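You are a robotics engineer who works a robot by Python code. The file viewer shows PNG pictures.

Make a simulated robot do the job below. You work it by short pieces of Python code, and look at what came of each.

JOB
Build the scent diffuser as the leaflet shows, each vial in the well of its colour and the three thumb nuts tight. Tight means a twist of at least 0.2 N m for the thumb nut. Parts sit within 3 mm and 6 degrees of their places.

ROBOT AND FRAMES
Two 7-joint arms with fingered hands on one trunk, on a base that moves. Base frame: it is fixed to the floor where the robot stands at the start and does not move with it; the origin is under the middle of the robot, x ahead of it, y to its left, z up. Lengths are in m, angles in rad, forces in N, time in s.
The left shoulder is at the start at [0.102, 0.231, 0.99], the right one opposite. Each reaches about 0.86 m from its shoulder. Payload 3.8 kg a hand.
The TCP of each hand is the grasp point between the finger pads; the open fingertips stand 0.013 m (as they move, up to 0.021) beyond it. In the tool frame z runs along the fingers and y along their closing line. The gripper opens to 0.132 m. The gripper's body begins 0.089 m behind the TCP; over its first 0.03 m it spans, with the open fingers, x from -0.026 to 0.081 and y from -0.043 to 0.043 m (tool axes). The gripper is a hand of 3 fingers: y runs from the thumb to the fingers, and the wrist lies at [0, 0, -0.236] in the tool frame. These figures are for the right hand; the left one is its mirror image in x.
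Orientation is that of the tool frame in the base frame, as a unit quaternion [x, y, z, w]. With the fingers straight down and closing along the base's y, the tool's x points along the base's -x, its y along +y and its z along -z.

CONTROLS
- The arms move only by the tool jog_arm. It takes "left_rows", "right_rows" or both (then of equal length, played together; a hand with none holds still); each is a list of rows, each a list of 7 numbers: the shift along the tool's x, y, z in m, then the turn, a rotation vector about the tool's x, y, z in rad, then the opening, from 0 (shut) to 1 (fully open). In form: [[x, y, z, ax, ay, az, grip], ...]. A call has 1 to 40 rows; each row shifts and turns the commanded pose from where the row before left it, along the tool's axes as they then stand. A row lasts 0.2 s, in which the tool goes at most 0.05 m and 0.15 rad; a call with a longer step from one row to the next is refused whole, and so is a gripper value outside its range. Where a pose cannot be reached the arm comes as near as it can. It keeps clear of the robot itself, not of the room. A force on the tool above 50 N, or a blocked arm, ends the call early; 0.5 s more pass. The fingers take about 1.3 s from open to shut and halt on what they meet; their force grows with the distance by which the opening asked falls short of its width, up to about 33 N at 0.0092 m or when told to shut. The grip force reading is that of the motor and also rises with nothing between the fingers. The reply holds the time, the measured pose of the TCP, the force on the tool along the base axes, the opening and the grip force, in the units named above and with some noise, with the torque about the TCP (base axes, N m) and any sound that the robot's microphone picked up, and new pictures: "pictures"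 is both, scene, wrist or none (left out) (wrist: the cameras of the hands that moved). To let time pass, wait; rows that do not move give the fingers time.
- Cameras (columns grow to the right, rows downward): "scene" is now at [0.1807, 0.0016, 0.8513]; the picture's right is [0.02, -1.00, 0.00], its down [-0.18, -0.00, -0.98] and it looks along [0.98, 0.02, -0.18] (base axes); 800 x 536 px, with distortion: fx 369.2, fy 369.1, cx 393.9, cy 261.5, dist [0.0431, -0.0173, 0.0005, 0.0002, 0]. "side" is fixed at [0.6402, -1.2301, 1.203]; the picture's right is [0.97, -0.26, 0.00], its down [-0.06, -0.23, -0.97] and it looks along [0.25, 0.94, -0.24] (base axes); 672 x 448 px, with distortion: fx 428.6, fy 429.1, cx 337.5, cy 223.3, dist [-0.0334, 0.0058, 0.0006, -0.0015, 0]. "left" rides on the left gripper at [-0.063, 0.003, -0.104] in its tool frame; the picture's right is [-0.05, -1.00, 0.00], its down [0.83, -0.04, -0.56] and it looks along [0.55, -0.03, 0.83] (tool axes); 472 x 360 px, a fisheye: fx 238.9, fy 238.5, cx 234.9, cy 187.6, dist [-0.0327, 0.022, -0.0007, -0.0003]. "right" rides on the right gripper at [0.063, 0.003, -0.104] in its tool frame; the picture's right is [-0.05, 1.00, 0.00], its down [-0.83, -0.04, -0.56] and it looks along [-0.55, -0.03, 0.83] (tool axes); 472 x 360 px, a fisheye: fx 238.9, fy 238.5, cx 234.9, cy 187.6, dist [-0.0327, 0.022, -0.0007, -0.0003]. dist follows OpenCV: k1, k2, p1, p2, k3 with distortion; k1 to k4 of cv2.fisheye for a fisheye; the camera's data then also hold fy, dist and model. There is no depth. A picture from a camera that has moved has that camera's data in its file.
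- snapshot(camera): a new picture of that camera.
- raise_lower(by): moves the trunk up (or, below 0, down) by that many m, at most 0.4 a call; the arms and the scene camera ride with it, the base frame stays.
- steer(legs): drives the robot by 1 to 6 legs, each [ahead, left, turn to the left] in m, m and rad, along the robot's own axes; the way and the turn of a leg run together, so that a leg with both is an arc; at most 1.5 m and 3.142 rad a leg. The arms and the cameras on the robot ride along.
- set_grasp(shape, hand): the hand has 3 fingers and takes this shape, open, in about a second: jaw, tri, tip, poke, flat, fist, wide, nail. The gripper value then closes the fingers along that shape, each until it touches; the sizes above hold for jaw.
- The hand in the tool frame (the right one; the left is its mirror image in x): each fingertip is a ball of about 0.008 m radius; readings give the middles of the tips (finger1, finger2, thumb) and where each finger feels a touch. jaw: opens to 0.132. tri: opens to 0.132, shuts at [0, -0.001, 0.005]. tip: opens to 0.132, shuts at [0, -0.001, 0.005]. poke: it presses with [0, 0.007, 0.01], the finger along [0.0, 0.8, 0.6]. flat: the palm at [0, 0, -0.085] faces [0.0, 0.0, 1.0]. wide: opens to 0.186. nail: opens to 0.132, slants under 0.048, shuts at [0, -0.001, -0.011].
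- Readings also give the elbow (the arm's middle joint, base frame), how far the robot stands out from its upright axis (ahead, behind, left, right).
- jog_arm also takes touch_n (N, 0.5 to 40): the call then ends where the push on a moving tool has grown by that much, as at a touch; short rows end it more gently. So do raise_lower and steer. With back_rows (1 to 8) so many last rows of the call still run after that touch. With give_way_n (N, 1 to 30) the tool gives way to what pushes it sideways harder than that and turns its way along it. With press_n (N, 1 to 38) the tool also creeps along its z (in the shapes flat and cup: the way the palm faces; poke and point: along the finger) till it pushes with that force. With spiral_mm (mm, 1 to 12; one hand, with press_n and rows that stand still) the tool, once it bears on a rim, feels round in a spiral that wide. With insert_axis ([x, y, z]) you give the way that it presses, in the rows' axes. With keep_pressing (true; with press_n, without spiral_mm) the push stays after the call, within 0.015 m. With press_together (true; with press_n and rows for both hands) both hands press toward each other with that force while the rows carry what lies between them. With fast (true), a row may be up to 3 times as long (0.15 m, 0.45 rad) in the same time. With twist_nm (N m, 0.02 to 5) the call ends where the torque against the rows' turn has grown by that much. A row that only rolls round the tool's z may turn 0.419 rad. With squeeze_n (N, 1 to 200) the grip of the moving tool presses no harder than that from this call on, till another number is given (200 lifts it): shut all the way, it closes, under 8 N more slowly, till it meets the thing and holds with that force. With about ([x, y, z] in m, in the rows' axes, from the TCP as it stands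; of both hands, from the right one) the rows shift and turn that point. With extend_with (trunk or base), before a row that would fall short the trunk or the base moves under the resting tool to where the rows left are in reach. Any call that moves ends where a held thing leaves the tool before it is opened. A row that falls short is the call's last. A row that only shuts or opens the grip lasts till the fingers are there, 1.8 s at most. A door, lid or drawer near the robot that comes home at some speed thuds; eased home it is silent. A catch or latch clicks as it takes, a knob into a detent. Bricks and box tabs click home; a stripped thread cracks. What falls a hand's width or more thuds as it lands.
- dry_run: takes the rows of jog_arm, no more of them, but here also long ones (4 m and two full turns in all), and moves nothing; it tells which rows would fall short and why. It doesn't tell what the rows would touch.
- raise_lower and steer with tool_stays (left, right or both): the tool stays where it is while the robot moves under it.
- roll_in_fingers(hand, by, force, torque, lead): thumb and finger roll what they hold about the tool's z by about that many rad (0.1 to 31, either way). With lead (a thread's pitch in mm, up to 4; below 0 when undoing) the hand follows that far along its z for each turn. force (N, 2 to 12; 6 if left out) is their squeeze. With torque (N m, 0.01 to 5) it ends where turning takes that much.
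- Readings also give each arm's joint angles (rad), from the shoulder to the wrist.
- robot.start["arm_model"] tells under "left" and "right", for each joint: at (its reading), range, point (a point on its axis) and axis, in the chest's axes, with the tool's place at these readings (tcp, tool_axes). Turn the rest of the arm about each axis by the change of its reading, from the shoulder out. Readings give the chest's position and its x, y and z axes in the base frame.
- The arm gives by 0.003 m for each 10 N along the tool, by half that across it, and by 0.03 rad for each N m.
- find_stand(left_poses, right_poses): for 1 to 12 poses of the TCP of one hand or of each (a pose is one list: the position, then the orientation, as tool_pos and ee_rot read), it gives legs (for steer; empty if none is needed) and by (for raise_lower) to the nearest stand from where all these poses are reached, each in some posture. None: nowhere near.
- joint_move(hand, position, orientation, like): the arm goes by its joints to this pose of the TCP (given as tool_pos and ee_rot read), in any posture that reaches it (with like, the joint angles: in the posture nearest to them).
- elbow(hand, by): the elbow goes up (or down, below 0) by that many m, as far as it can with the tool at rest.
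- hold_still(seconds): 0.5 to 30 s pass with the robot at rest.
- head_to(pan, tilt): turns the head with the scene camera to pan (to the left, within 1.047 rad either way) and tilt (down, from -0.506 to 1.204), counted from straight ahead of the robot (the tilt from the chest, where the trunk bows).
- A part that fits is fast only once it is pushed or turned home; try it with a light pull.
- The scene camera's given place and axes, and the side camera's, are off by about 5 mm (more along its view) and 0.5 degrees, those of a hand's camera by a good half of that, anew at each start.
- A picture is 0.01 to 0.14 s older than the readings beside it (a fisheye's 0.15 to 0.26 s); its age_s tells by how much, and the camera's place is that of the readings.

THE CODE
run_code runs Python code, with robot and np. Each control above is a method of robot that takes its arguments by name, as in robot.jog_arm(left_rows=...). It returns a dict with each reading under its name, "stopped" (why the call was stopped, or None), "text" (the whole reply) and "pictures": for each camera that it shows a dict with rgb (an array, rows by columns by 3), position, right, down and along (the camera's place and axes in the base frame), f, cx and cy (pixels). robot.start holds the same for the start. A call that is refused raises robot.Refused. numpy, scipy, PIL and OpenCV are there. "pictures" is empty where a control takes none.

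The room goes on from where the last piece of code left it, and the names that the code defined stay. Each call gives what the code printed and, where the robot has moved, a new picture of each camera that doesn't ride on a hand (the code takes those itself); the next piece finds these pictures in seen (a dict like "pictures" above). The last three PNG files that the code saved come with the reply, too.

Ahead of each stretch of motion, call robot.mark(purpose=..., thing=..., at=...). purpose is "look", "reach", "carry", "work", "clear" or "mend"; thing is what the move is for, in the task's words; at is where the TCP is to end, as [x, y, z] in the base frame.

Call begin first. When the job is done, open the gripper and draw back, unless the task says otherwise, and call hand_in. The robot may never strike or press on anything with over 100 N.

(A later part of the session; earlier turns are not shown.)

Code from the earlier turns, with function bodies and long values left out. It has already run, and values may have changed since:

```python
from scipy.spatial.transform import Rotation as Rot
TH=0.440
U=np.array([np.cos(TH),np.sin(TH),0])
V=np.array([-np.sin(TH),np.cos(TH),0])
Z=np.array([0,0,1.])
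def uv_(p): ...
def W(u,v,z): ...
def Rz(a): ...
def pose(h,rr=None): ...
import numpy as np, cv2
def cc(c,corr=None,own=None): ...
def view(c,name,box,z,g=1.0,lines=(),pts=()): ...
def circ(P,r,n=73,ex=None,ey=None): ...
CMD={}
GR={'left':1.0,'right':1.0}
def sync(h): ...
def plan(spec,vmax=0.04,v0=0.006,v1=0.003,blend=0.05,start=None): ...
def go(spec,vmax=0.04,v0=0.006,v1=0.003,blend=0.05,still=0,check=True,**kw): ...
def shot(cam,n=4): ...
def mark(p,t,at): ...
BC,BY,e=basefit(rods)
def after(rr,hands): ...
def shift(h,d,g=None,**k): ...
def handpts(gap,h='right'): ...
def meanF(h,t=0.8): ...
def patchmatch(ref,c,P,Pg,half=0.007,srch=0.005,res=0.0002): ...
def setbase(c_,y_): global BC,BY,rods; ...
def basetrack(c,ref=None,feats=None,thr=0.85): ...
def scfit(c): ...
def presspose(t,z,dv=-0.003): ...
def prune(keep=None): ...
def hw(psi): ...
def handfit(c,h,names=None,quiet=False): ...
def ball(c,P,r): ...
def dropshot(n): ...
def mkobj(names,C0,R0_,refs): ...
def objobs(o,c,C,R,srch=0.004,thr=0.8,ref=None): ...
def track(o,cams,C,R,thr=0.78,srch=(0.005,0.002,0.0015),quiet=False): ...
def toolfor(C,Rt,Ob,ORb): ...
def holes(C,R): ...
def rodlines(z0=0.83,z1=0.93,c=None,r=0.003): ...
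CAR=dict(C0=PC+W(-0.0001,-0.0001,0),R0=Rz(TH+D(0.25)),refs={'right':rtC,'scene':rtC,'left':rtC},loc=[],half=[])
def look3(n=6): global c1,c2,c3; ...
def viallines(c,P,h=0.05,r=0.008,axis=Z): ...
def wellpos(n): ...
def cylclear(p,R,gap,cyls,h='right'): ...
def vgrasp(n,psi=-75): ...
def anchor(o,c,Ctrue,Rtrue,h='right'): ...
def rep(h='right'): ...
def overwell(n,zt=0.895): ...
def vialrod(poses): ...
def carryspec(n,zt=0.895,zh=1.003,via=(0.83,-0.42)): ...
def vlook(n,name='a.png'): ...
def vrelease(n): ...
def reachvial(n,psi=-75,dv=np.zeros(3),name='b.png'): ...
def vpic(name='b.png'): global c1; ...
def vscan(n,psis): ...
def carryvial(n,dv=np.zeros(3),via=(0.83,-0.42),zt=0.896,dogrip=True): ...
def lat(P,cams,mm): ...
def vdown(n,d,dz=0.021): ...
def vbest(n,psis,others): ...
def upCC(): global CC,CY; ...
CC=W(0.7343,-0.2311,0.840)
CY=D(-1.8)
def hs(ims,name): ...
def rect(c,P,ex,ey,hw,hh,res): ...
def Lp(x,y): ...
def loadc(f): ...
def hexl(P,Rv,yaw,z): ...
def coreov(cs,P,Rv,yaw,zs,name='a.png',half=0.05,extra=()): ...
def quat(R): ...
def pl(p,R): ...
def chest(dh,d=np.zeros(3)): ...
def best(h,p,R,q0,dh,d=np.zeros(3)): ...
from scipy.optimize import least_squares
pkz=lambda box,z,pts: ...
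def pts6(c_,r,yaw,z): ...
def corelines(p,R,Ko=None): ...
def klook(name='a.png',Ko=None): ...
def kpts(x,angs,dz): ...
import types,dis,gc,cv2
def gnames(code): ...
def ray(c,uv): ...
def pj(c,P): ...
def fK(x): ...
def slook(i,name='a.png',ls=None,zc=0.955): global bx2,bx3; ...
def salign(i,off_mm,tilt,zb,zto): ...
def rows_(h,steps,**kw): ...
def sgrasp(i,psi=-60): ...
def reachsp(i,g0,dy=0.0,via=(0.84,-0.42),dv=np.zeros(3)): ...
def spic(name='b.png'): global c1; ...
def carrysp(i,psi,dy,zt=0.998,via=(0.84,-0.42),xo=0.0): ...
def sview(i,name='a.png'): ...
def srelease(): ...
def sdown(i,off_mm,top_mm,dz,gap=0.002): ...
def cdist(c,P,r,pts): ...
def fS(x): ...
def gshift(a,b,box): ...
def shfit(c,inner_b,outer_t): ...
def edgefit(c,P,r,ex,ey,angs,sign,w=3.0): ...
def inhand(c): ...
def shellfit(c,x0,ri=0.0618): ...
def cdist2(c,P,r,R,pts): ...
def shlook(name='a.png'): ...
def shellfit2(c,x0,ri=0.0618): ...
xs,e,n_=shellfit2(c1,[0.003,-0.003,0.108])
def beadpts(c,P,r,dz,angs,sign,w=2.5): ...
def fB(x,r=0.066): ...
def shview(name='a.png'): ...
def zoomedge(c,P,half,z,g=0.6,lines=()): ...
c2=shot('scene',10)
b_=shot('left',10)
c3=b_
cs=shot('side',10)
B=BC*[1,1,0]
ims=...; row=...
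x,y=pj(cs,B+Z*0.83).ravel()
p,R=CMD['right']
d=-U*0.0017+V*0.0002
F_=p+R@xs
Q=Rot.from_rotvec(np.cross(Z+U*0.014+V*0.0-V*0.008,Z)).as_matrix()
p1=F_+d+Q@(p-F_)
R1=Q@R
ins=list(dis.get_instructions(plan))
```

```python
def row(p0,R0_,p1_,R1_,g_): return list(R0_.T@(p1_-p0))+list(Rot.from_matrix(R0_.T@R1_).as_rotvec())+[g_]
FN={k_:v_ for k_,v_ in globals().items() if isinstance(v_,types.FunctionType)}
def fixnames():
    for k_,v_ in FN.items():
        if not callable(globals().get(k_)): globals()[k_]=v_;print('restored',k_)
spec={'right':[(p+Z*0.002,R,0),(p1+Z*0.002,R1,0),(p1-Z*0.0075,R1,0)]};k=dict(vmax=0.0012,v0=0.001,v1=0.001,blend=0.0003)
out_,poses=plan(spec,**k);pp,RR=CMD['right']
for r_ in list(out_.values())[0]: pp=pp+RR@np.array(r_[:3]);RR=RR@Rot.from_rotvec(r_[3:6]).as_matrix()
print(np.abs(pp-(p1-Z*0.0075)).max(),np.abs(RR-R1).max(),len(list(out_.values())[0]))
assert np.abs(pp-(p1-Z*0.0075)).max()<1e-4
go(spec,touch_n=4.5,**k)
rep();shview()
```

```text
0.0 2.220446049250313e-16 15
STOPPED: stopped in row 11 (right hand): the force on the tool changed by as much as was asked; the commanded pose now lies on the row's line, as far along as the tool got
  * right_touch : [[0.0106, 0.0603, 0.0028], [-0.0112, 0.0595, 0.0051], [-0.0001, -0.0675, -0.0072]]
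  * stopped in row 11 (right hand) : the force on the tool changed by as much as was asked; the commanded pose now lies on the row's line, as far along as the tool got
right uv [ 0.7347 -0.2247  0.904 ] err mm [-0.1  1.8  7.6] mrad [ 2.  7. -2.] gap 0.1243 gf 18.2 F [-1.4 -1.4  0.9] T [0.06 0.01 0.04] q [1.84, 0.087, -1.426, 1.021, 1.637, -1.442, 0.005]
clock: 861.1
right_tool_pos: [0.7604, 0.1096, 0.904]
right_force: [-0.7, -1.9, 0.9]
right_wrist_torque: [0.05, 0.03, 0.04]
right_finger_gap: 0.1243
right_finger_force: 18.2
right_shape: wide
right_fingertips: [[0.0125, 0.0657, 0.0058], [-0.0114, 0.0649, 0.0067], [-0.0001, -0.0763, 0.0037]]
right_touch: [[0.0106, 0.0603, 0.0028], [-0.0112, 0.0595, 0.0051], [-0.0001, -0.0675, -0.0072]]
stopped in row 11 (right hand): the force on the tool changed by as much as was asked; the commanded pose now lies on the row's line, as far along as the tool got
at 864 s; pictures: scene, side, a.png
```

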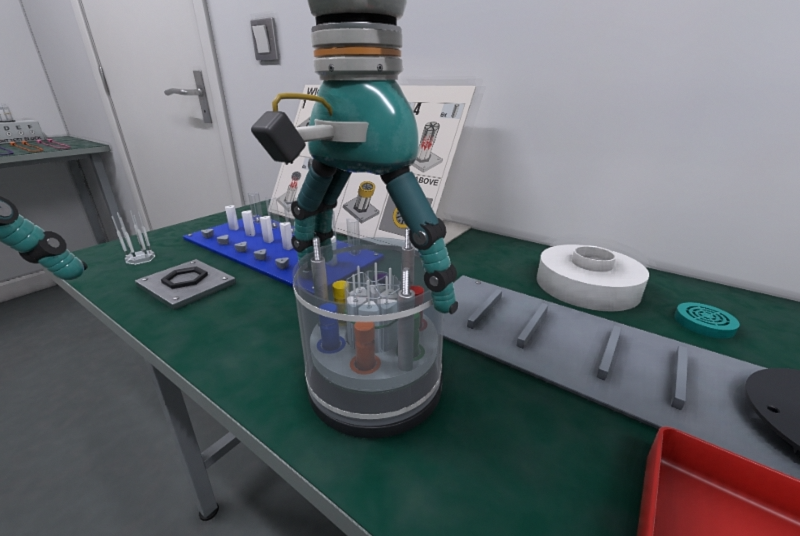

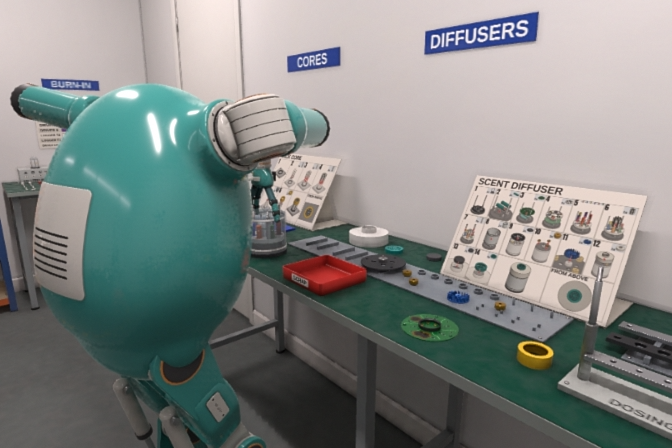

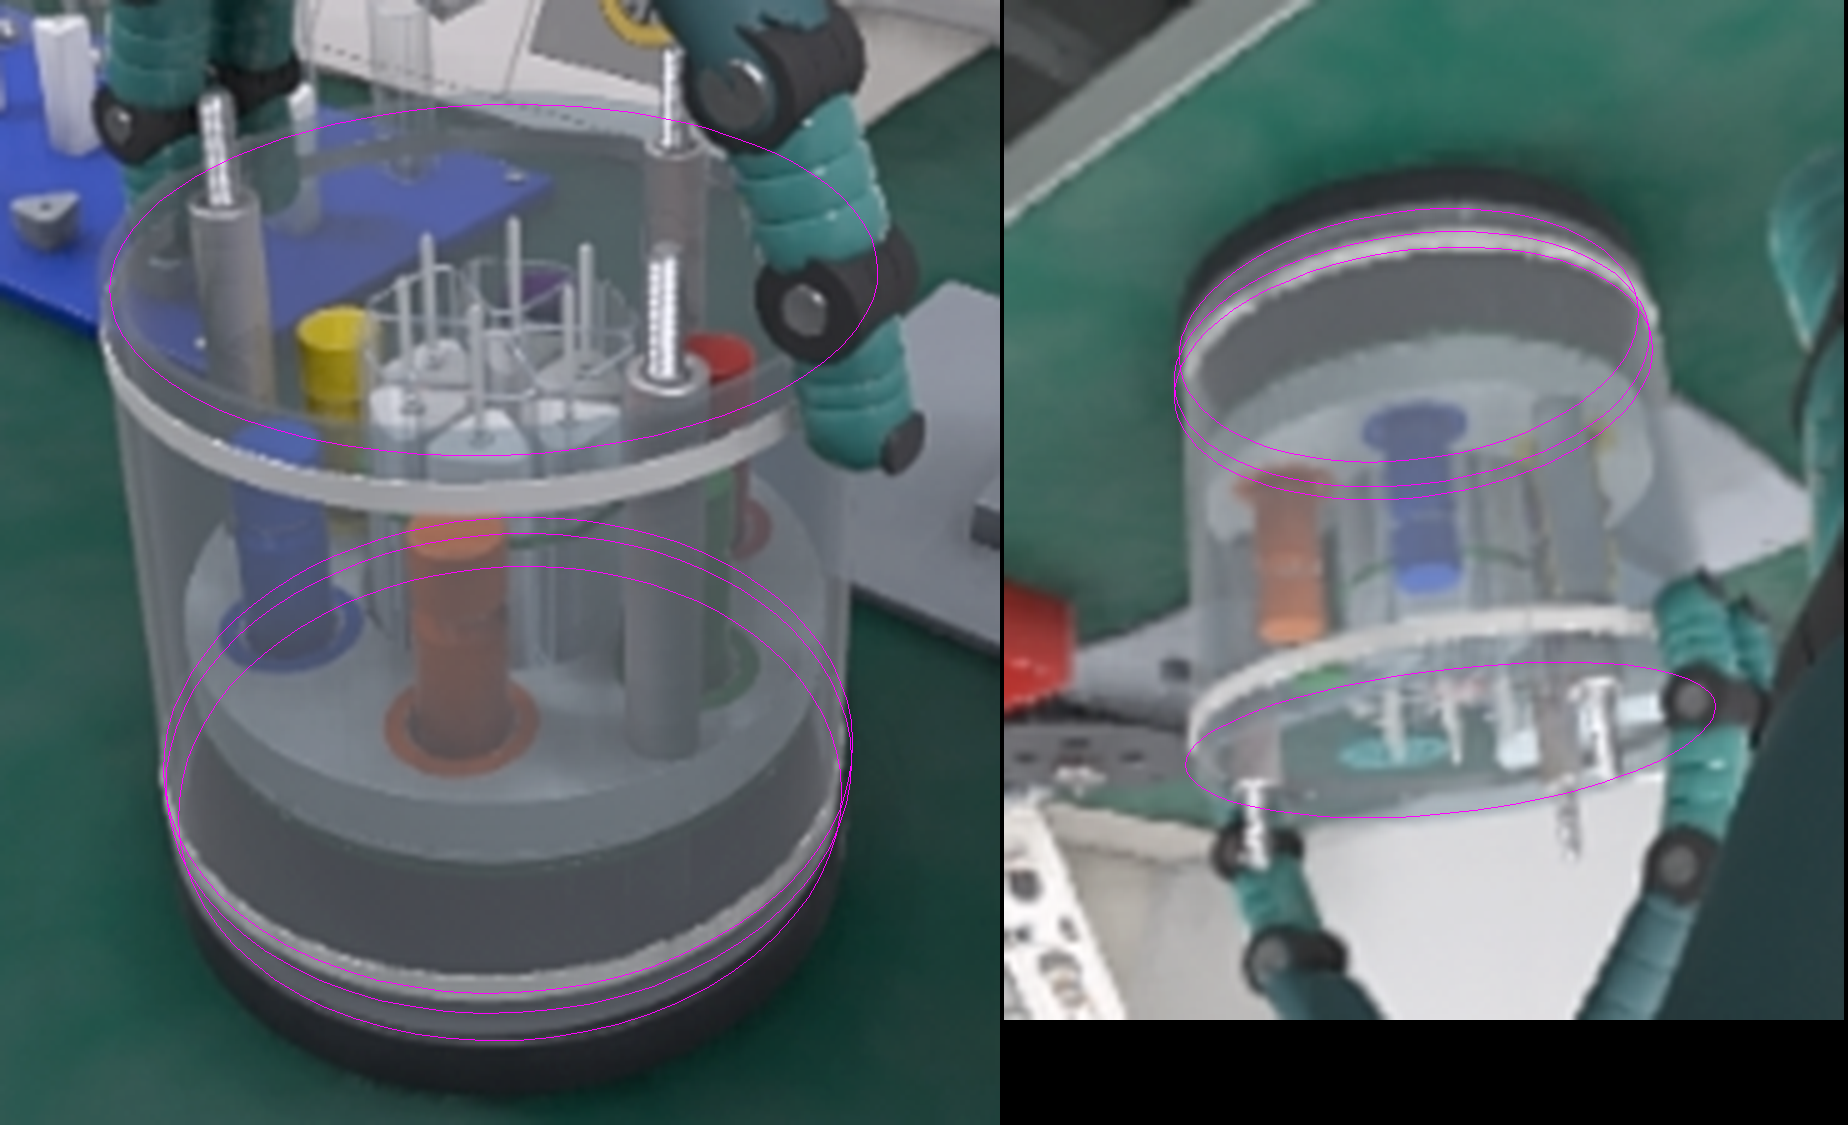

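```python
c2=shot('scene',10);b_=shot('left',10);b_['own']=c3['own'].copy();c3=b_;cs=shot('side',10);c1=shot('right',6)
view(c2,'a.png',(300,370,450,445),10,0.6)
x,y=pj(cs,B+Z*0.80).ravel();x3,y3=pj(c3,B+Z*0.80).ravel()
hs([view(cs,None,(int(x-22),int(y-14),int(x+26),int(y+18)),16,0.7),view(c3,None,(int(x3-45),int(y3-35),int(x3+45),int(y3+12)),11,0.6)],'b.png')
pt_true=anchor(CAR,c1,CC,Rz(TH+CY));Rr=c1['tool']['right'][1];Bt=pt_true+Rr@xs;print('foot by hand cam',uv_(Bt),(uv_(Bt-BC)*1000).round(1)[:2])
lo=beadpts(c2,BC*[1,1,0]+Z*0.7965,0.0655,0.008,np.radians(np.arange(150,290,5)),+1,w=3.5)
up=beadpts(c2,BC*[1,1,0]+Z*0.7955-U*0.002,0.0655,0.102,np.radians(np.arange(150,262,5)),+1,w=5)
for r_ in (0.0655,):
    s=least_squares(lambda x:fB(x,r_),list(BC*[1,1,0]+Z*0.798)+[0,0],loss='soft_l1',f_scale=0.3,x_scale=[1e-3]*3+[1e-2]*2);print(r_,uv_(s.x[:3]),(uv_(s.x[:3]-BC)*1000).round(1)[:2],np.degrees(uv_(np.array([s.x[3],s.x[4],0]))[:2]).round(2),np.abs(s.fun).mean().round(2))
```

```text
true-cmd [-0.6 -0.8  1.1] true-read [-0.6 -0.8  1.1]
foot by hand cam [ 0.7323 -0.2284  0.7969] [-2.6  2.3]
0.0655 [ 0.7304 -0.2334  0.7981] [-4.5 -2.7] [0.12 0.7 ] 0.25
at 876 s; pictures: a.png, b.png
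```

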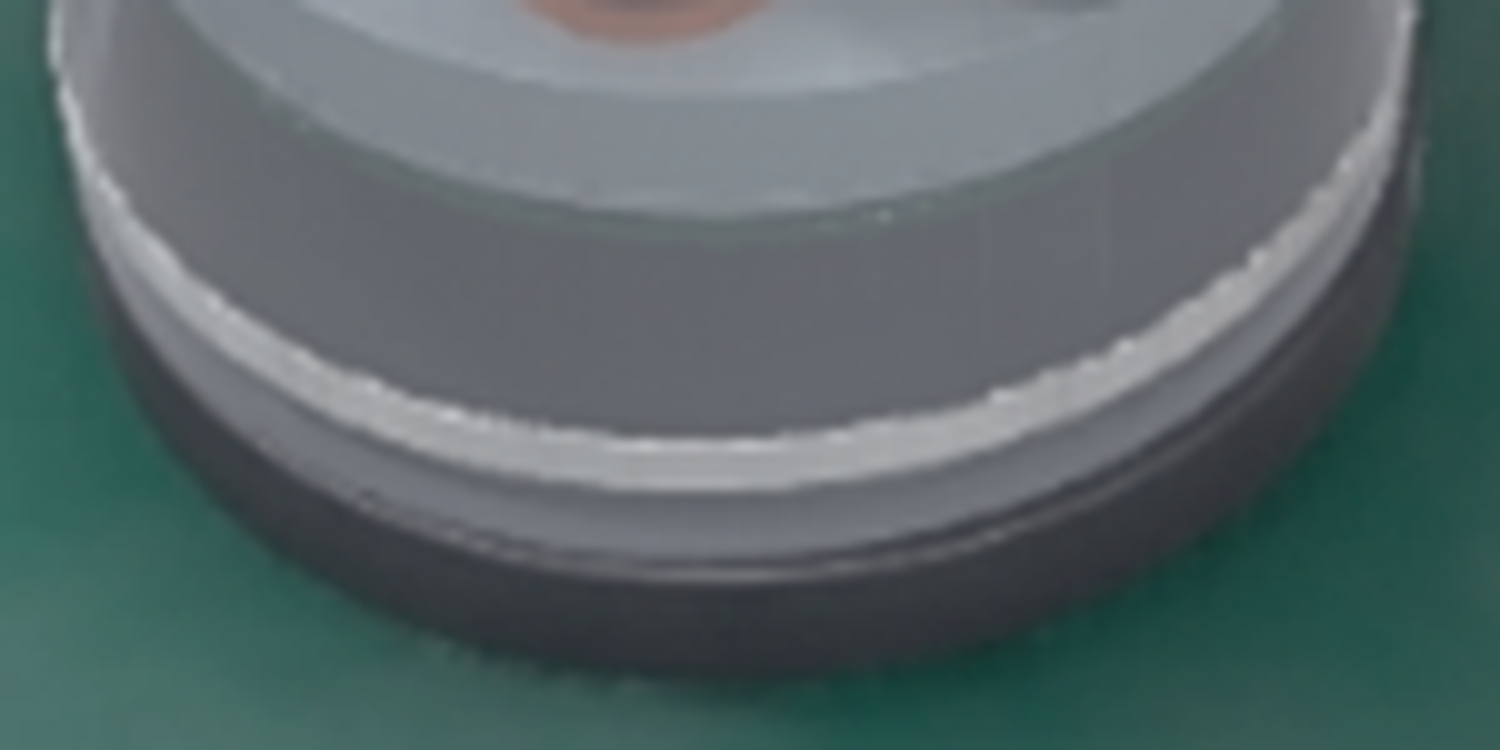

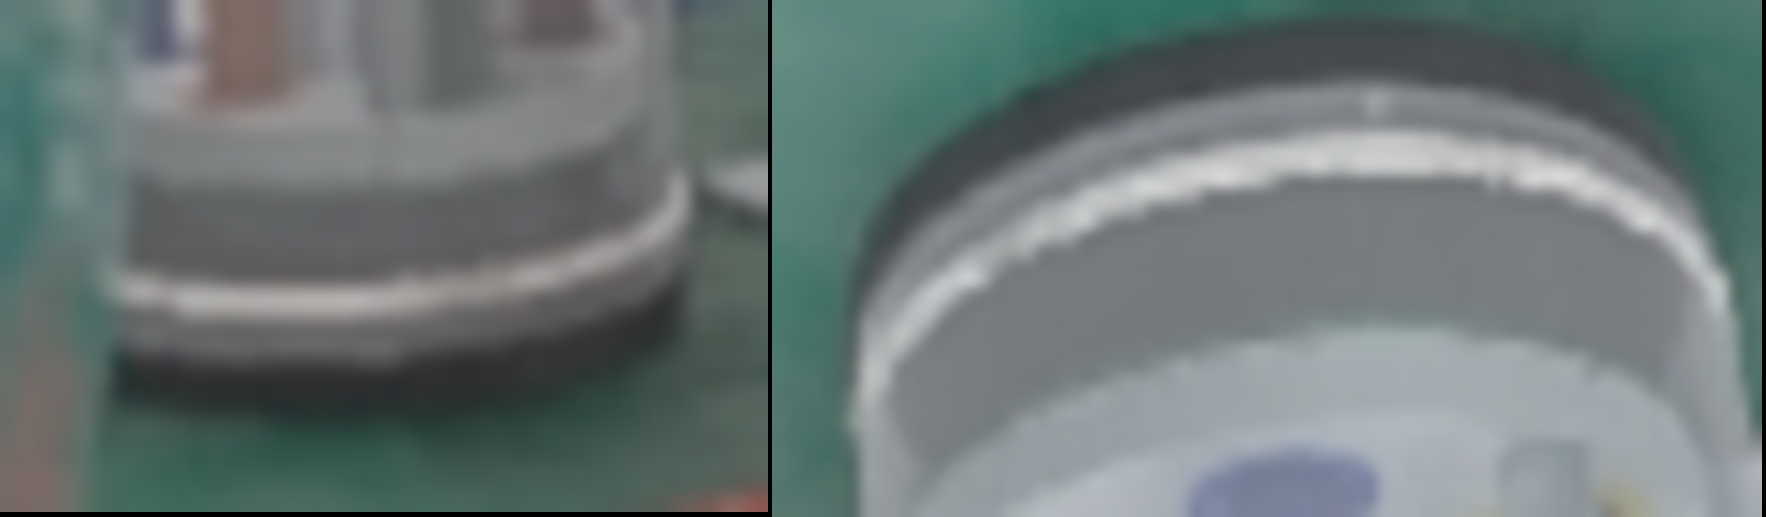

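```python
sync('right');p,R=CMD['right'];d=(U*0.88-V*0.47)*0.0026
F_=p+R@xs;Q=Rot.from_rotvec(np.cross(Z-U*0.008+V*0.006,Z)).as_matrix()
p1=F_+d+Q@(p-F_);R1=Q@R;print(uv_(p1-p))
go({'right':[(p1-Z*0.0003,R1,0),(p1-Z*0.006,R1,0)]},vmax=0.0008,v0=0.0008,v1=0.0008,blend=0.0002,touch_n=8)
rep();shview()
view(c2,'b.png',(300,370,450,445),10,0.6)
```

```text
[ 0.0032 -0.0019 -0.    ]
STOPPED: stopped in row 11 (right hand): the force on the tool changed by as much as was asked; the commanded pose now lies on the row's line, as far along as the tool got
  * right_touch : [[0.0117, 0.0599, 0.0029], [-0.0107, 0.0605, 0.0043], [0.0006, -0.0681, -0.007]]
  * stopped in row 11 (right hand) : the force on the tool changed by as much as was asked; the commanded pose now lies on the row's line, as far along as the tool got
right uv [ 0.7378 -0.2272  0.9045] err mm [-0.  -0.6  6.5] mrad [-3. -5.  2.] gap 0.1249 gf 18.0 F [-0.6  0.7  0.6] T [ 0.06 -0.02 -0.03] q [1.836, 0.096, -1.422, 1.026, 1.632, -1.44, 0.002]
clock: 883.3
right_tool_pos: [0.7643, 0.1087, 0.9045]
right_force: [-0.8, 0.4, 0.6]
right_wrist_torque: [0.06, 0.01, -0.03]
right_finger_gap: 0.1249
right_finger_force: 18.0
right_shape: wide
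right_fingertips: [[0.0125, 0.0657, 0.0058], [-0.0127, 0.066, 0.006], [-0.0001, -0.0763, 0.0037]]
right_touch: [[0.0117, 0.0599, 0.0029], [-0.0107, 0.0605, 0.0043], [0.0006, -0.0681, -0.007]]
stopped in row 11 (right hand): the force on the tool changed by as much as was asked; the commanded pose now lies on the row's line, as far along as the tool got
at 886 s; pictures: scene, side, a.png, b.png
```

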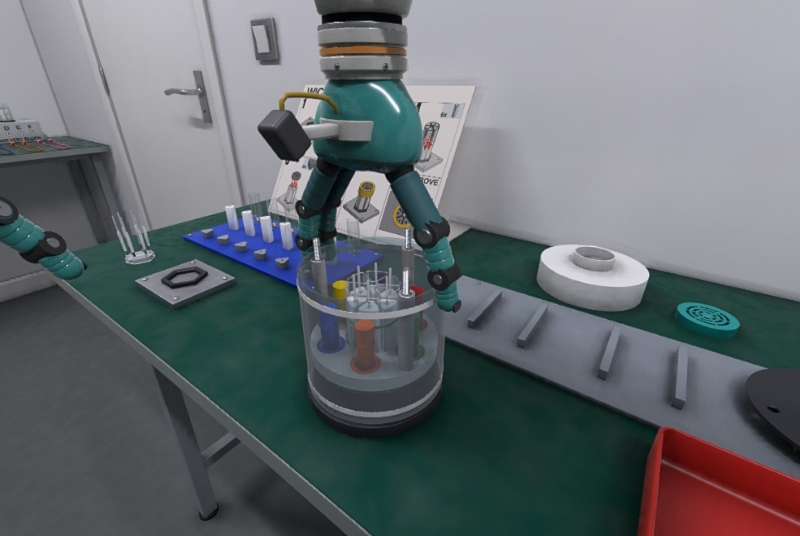

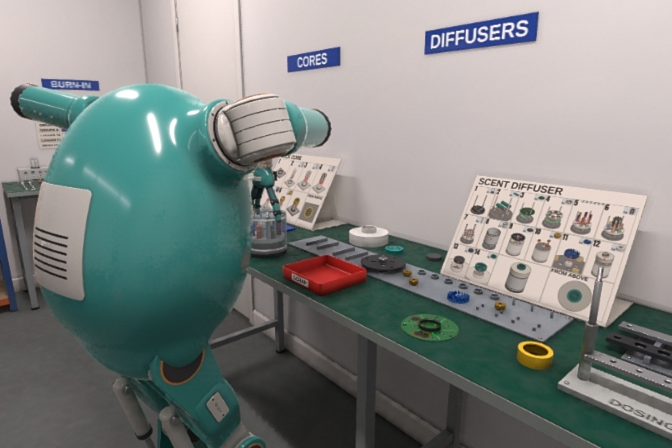

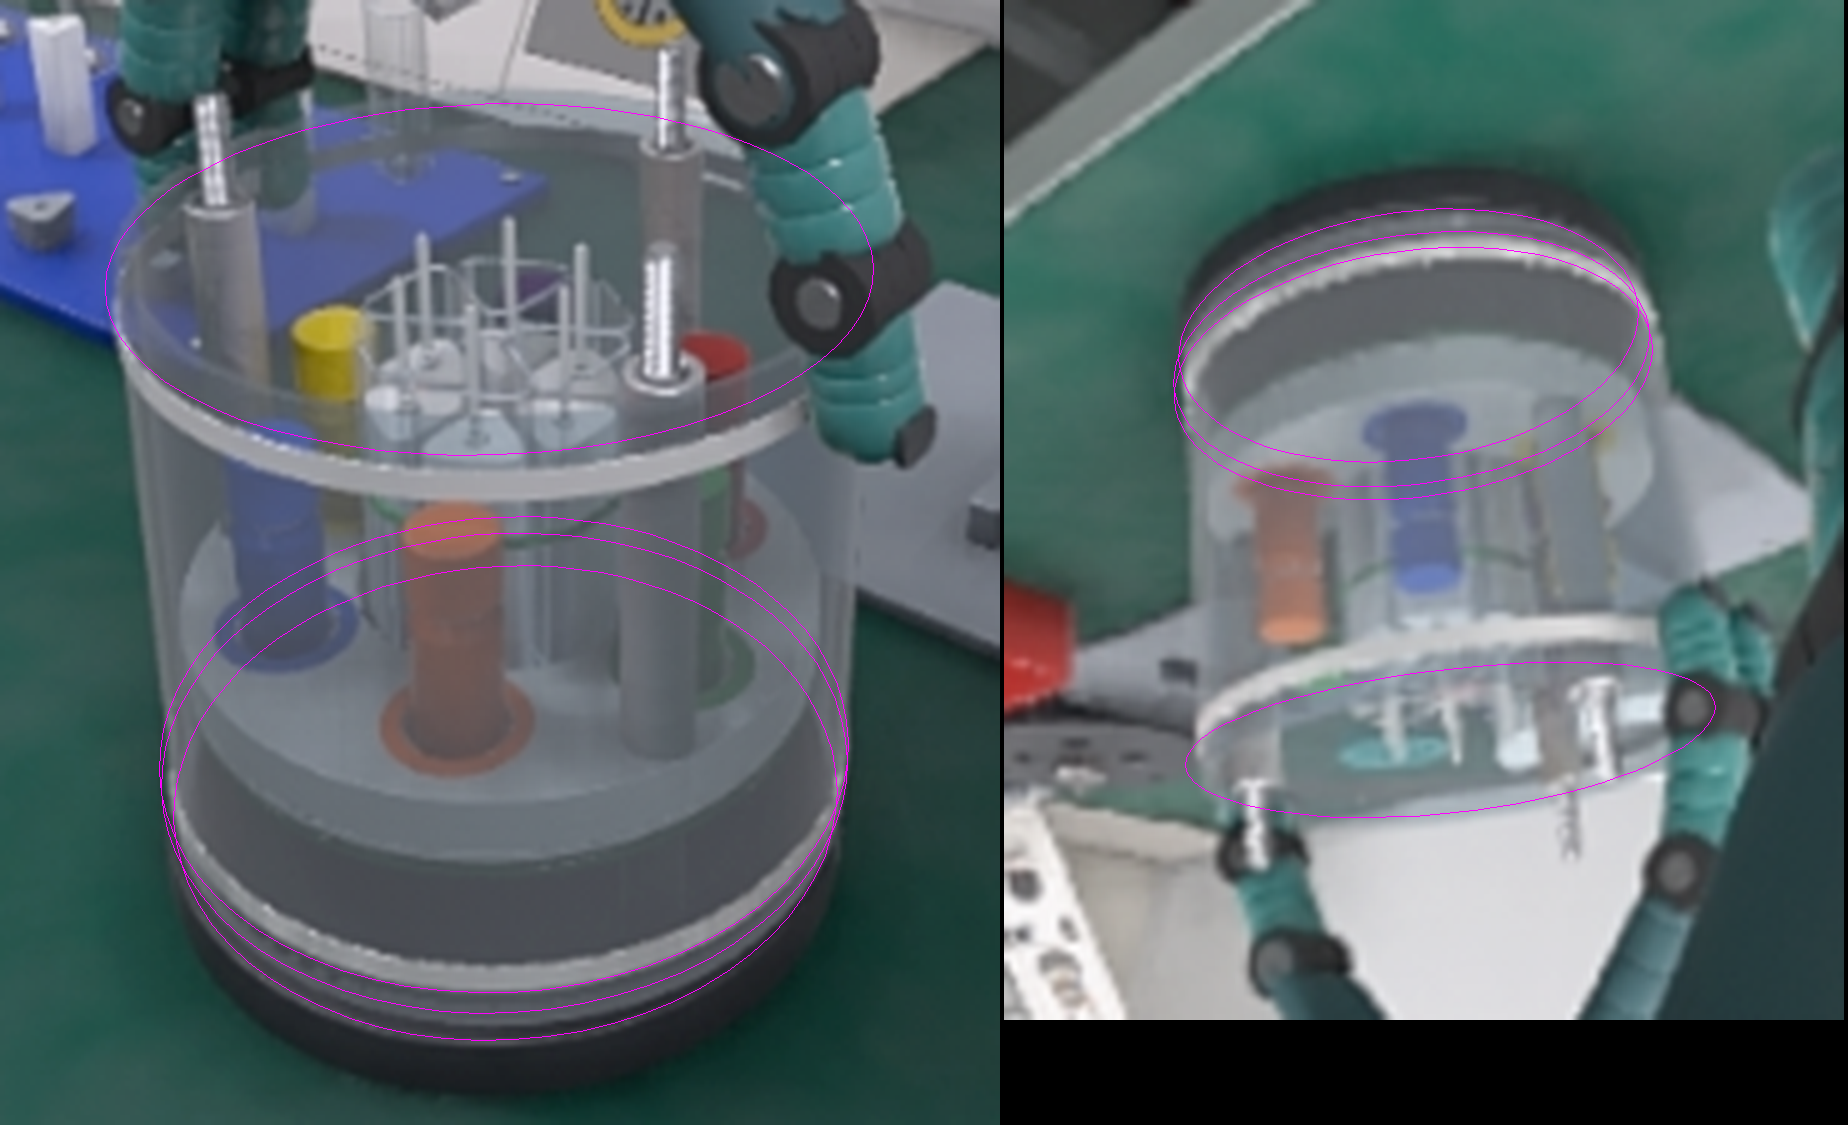

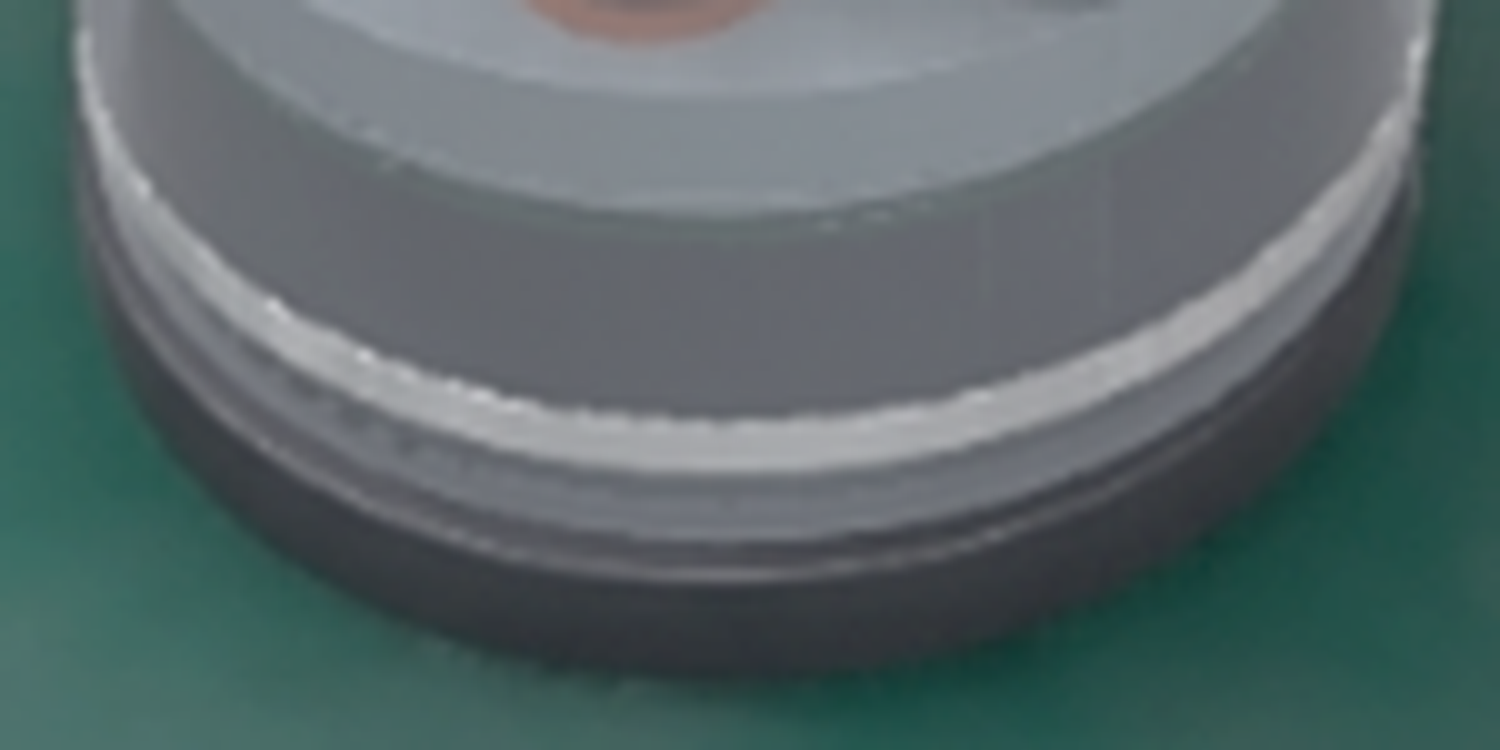

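```python
fixnames()
import inspect
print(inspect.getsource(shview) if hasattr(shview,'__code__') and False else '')
shview()
rep('right')
```

```text
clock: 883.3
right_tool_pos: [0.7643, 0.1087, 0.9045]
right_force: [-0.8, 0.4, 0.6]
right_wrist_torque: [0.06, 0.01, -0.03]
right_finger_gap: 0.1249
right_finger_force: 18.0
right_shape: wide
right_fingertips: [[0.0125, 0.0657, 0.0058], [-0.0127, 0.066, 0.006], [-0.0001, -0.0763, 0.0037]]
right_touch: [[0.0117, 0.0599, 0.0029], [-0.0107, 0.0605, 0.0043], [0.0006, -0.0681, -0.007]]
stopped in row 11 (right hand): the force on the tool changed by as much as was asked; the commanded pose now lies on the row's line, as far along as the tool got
at 894 s; pictures: a.png
```

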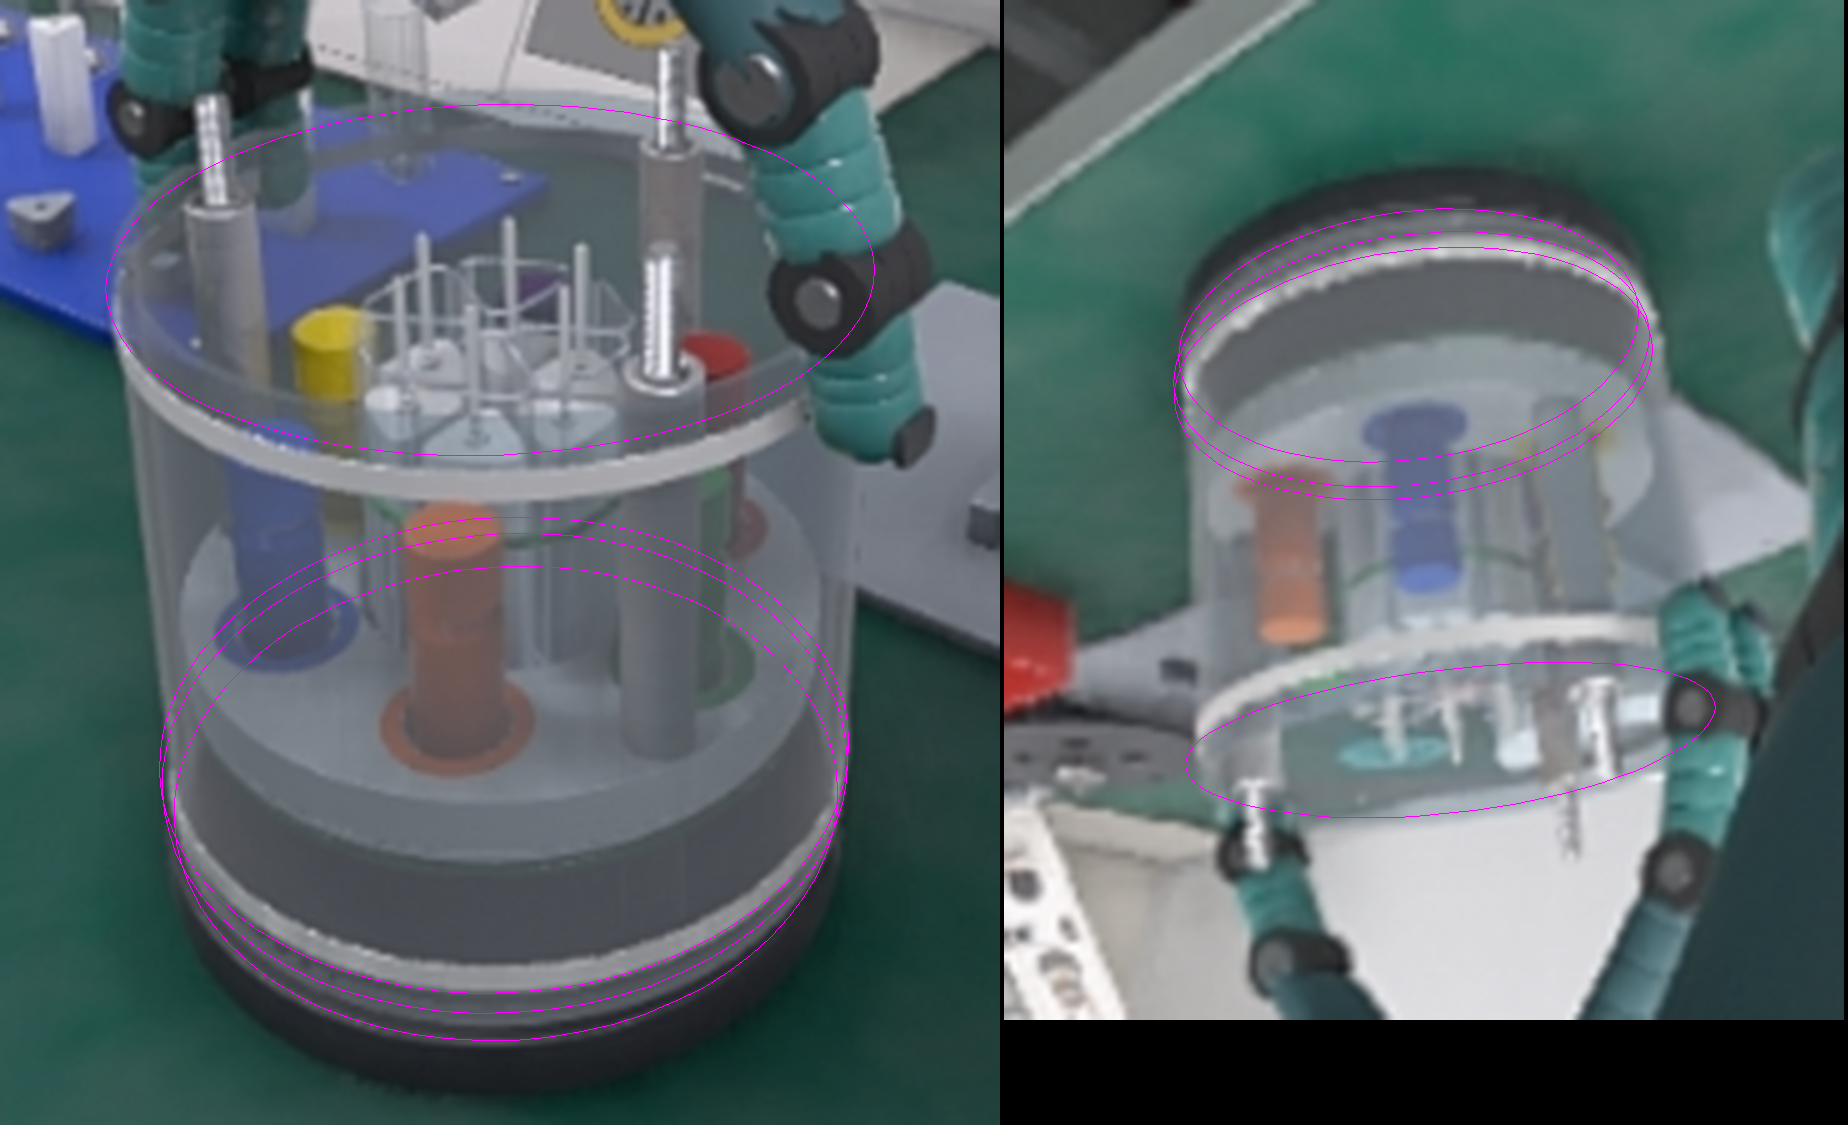

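```python
c2=shot('scene',4)
print(c2['position'],c2.keys())
print(pj(c2,W(0.7349,-0.2307,0.7935)),pj(c2,W(0.7349,-0.2307,0.909)))
a=view(c2,'b.png',(290,350,460,460),10,0.6)
a=view(c2,'c.png',(290,240,460,350),10,0.8)
```

```text
[ 0.6491 -0.1514  1.0498] dict_keys(['position', 'right', 'down', 'along', 'f', 'cx', 'cy', 'fy', 'dist', 'model', 'age_s', 'rgb', 'rr', 'cam', 'name', 'own', 'tool', 'tips'])
[[375.3211 371.5904]] [[372.4338 267.1058]]
at 899 s; pictures: b.png, c.png
```

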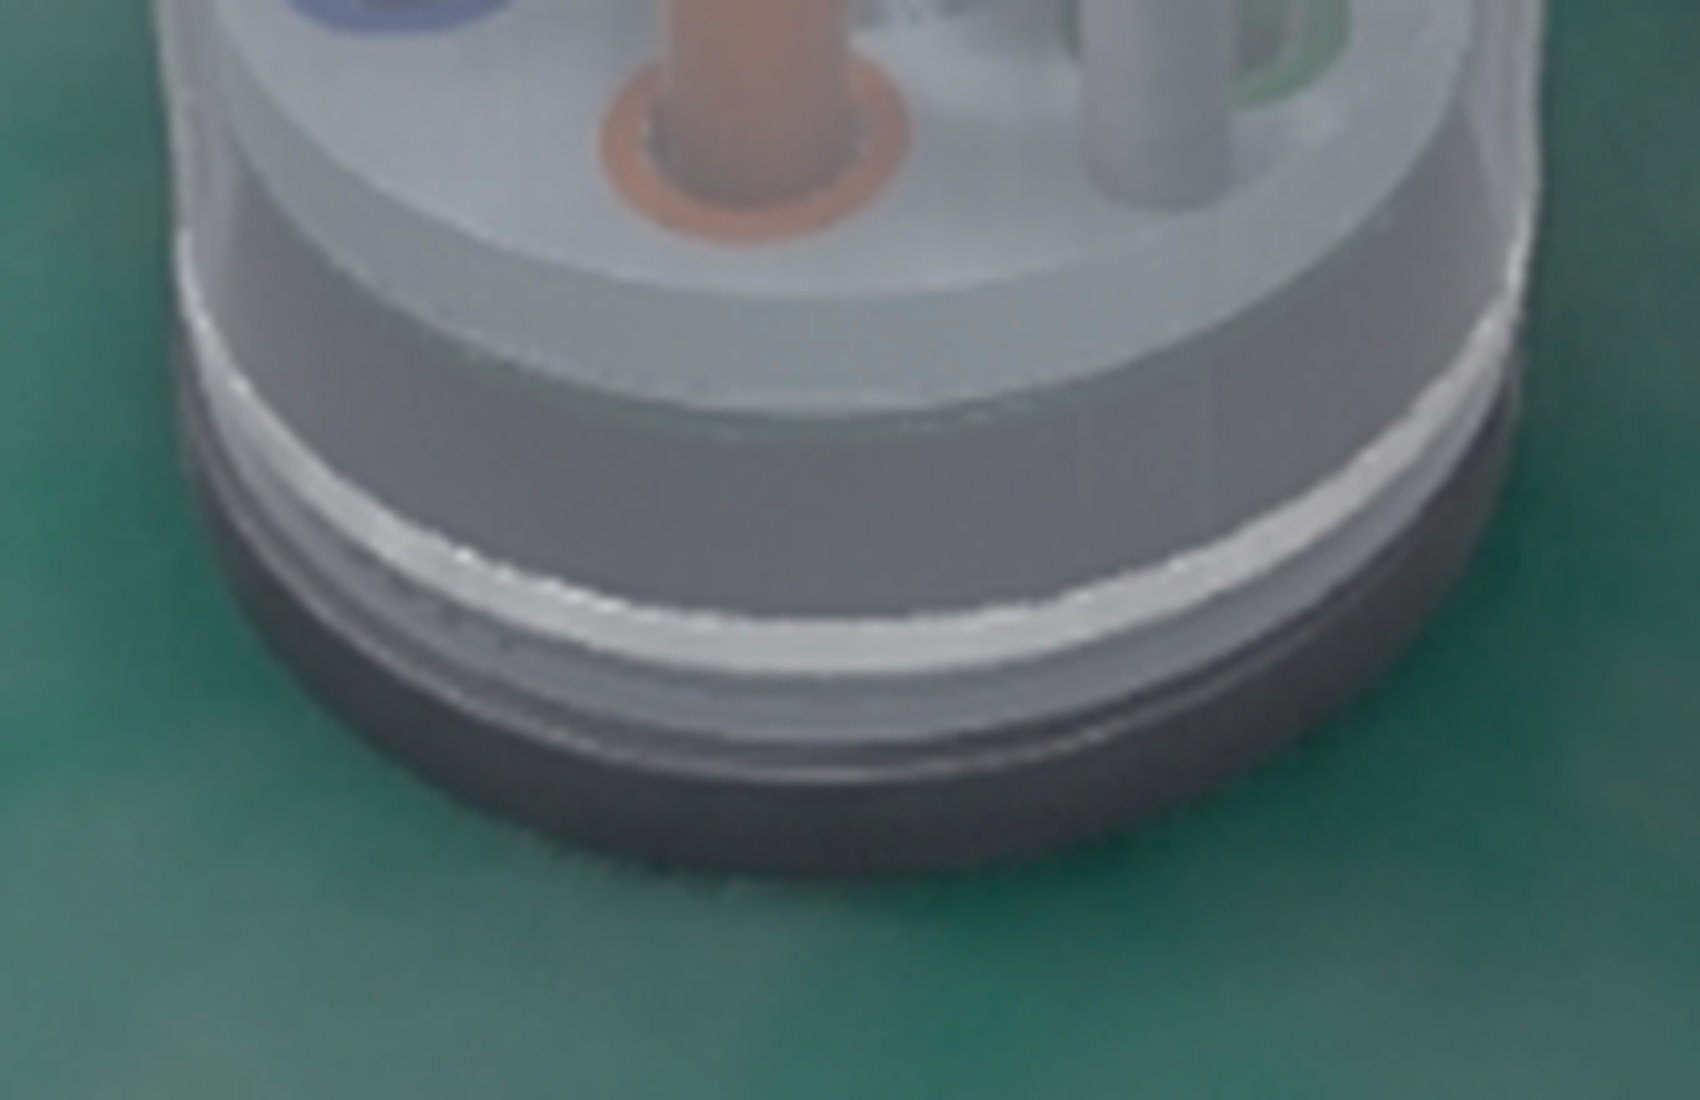

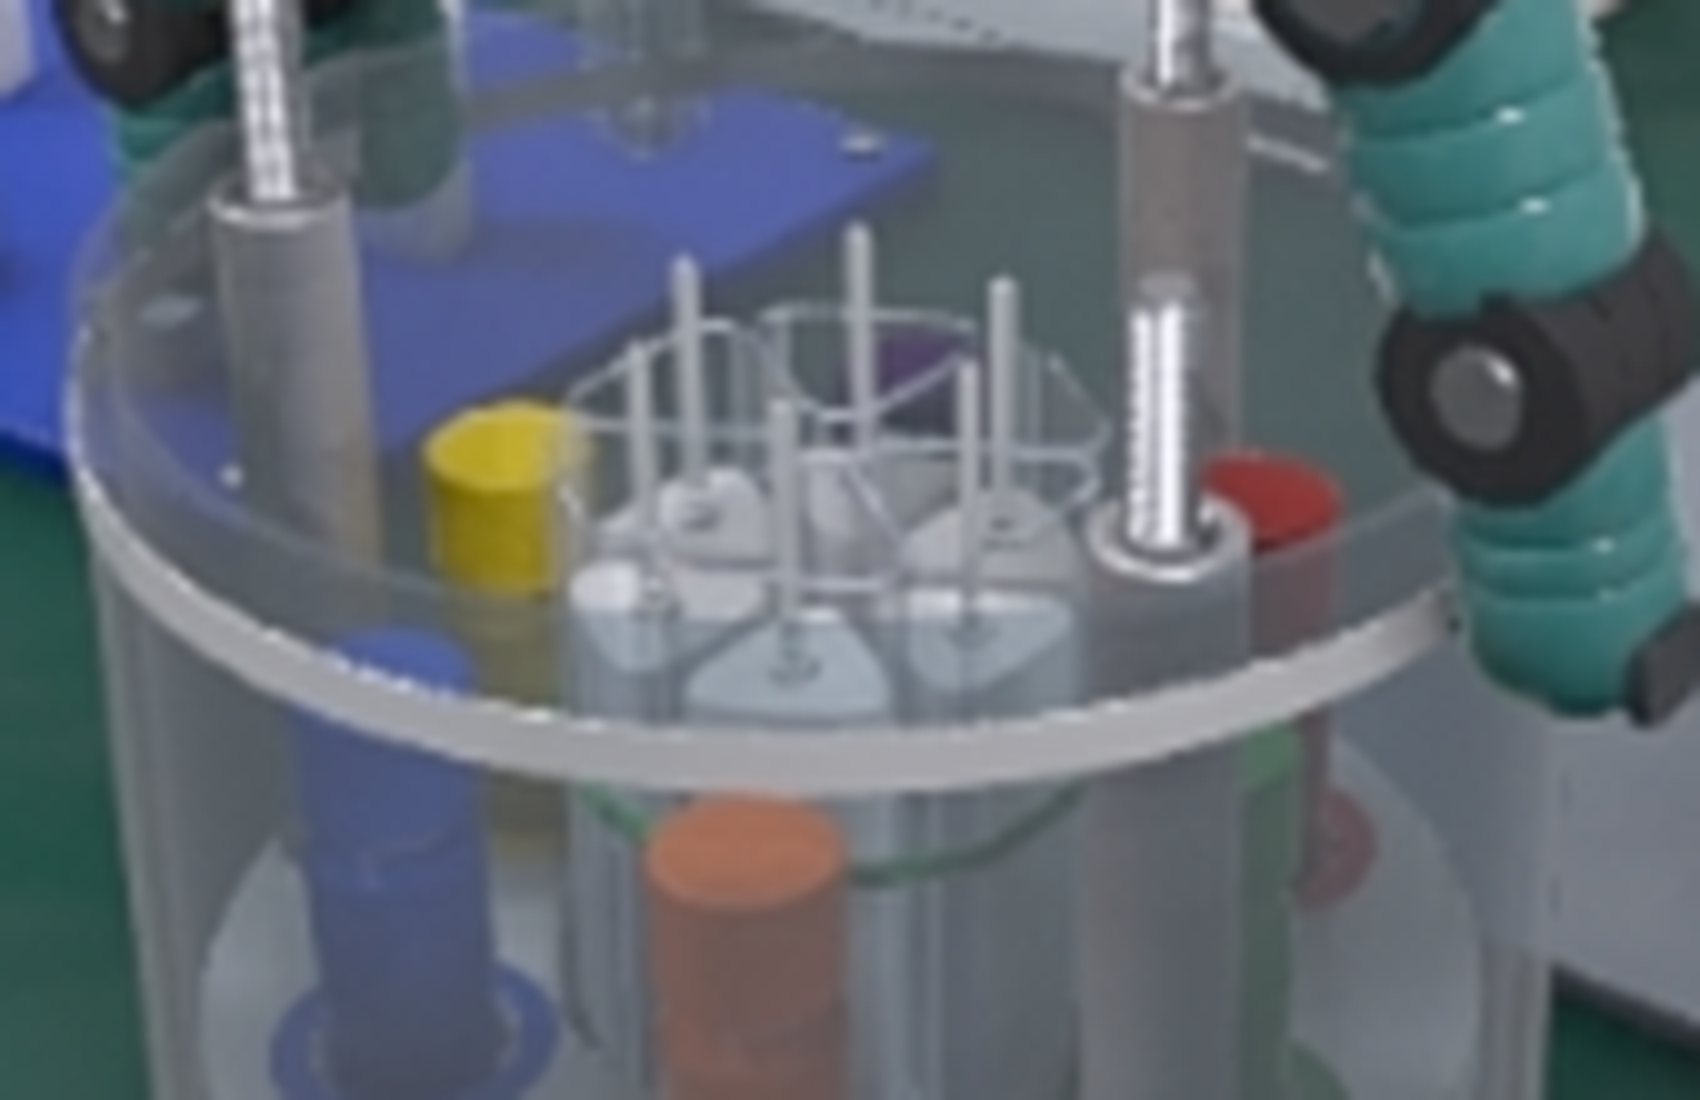

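```python
import inspect
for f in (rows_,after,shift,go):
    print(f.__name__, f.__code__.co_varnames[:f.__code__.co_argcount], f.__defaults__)
sr=W(0.6,-0.8,0)-W(0,0,0)
p,R=pose('right')
print(uv_(p),R.round(3), CMD['right'][0], GR)
mark('work','clear shell',p+np.array([0,0,-0.003]))
d=R.T@(-0.0009*sr)
rows=[[d[0],d[1],0,0,0,0,GR['right']]]+[[0,0,0,0,0,0,GR['right']]]*9
r=robot.jog_arm(right_rows=rows,press_n=8,keep_pressing=True)
print(r['text'])
after(r,['right']); sync('right')
c2=shot('scene',4)
a=view(c2,'b.png',(290,350,460,460),10,0.6)
```

```text
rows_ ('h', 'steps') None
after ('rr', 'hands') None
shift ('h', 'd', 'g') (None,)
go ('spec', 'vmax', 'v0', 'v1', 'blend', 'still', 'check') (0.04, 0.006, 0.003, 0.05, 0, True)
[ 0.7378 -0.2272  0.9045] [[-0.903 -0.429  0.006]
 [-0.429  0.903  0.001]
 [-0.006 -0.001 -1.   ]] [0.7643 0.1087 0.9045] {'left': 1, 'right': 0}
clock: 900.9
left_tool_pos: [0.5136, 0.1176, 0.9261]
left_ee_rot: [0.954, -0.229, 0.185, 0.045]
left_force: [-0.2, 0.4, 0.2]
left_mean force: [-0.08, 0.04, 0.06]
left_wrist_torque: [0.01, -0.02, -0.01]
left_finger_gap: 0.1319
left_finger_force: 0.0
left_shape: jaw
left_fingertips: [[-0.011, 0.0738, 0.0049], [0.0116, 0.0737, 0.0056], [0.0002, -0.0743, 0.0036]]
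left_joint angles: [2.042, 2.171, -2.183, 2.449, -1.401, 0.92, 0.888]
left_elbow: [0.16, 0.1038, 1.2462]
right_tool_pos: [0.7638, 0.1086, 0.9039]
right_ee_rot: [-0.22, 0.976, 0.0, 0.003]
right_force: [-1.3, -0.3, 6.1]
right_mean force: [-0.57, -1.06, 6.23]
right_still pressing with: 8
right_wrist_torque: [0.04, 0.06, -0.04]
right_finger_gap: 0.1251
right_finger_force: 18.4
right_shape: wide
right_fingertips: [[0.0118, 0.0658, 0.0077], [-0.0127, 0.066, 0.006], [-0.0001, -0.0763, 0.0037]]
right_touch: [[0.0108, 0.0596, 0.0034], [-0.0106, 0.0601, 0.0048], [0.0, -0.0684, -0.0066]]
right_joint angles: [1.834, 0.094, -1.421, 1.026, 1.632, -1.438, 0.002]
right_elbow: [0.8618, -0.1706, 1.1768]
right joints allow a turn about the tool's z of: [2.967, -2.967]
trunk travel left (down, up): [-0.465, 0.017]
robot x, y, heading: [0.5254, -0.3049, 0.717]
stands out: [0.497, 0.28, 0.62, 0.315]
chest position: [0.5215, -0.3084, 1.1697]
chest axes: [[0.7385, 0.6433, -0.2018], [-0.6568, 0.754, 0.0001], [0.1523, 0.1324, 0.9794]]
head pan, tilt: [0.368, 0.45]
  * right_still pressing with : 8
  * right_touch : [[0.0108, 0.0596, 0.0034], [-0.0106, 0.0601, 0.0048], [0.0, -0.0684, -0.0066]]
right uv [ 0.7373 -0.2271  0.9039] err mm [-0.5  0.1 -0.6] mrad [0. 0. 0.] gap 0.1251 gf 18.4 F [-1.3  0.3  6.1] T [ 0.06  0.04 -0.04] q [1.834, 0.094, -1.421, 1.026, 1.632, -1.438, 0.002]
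at 902 s; pictures: scene, side, b.png
```

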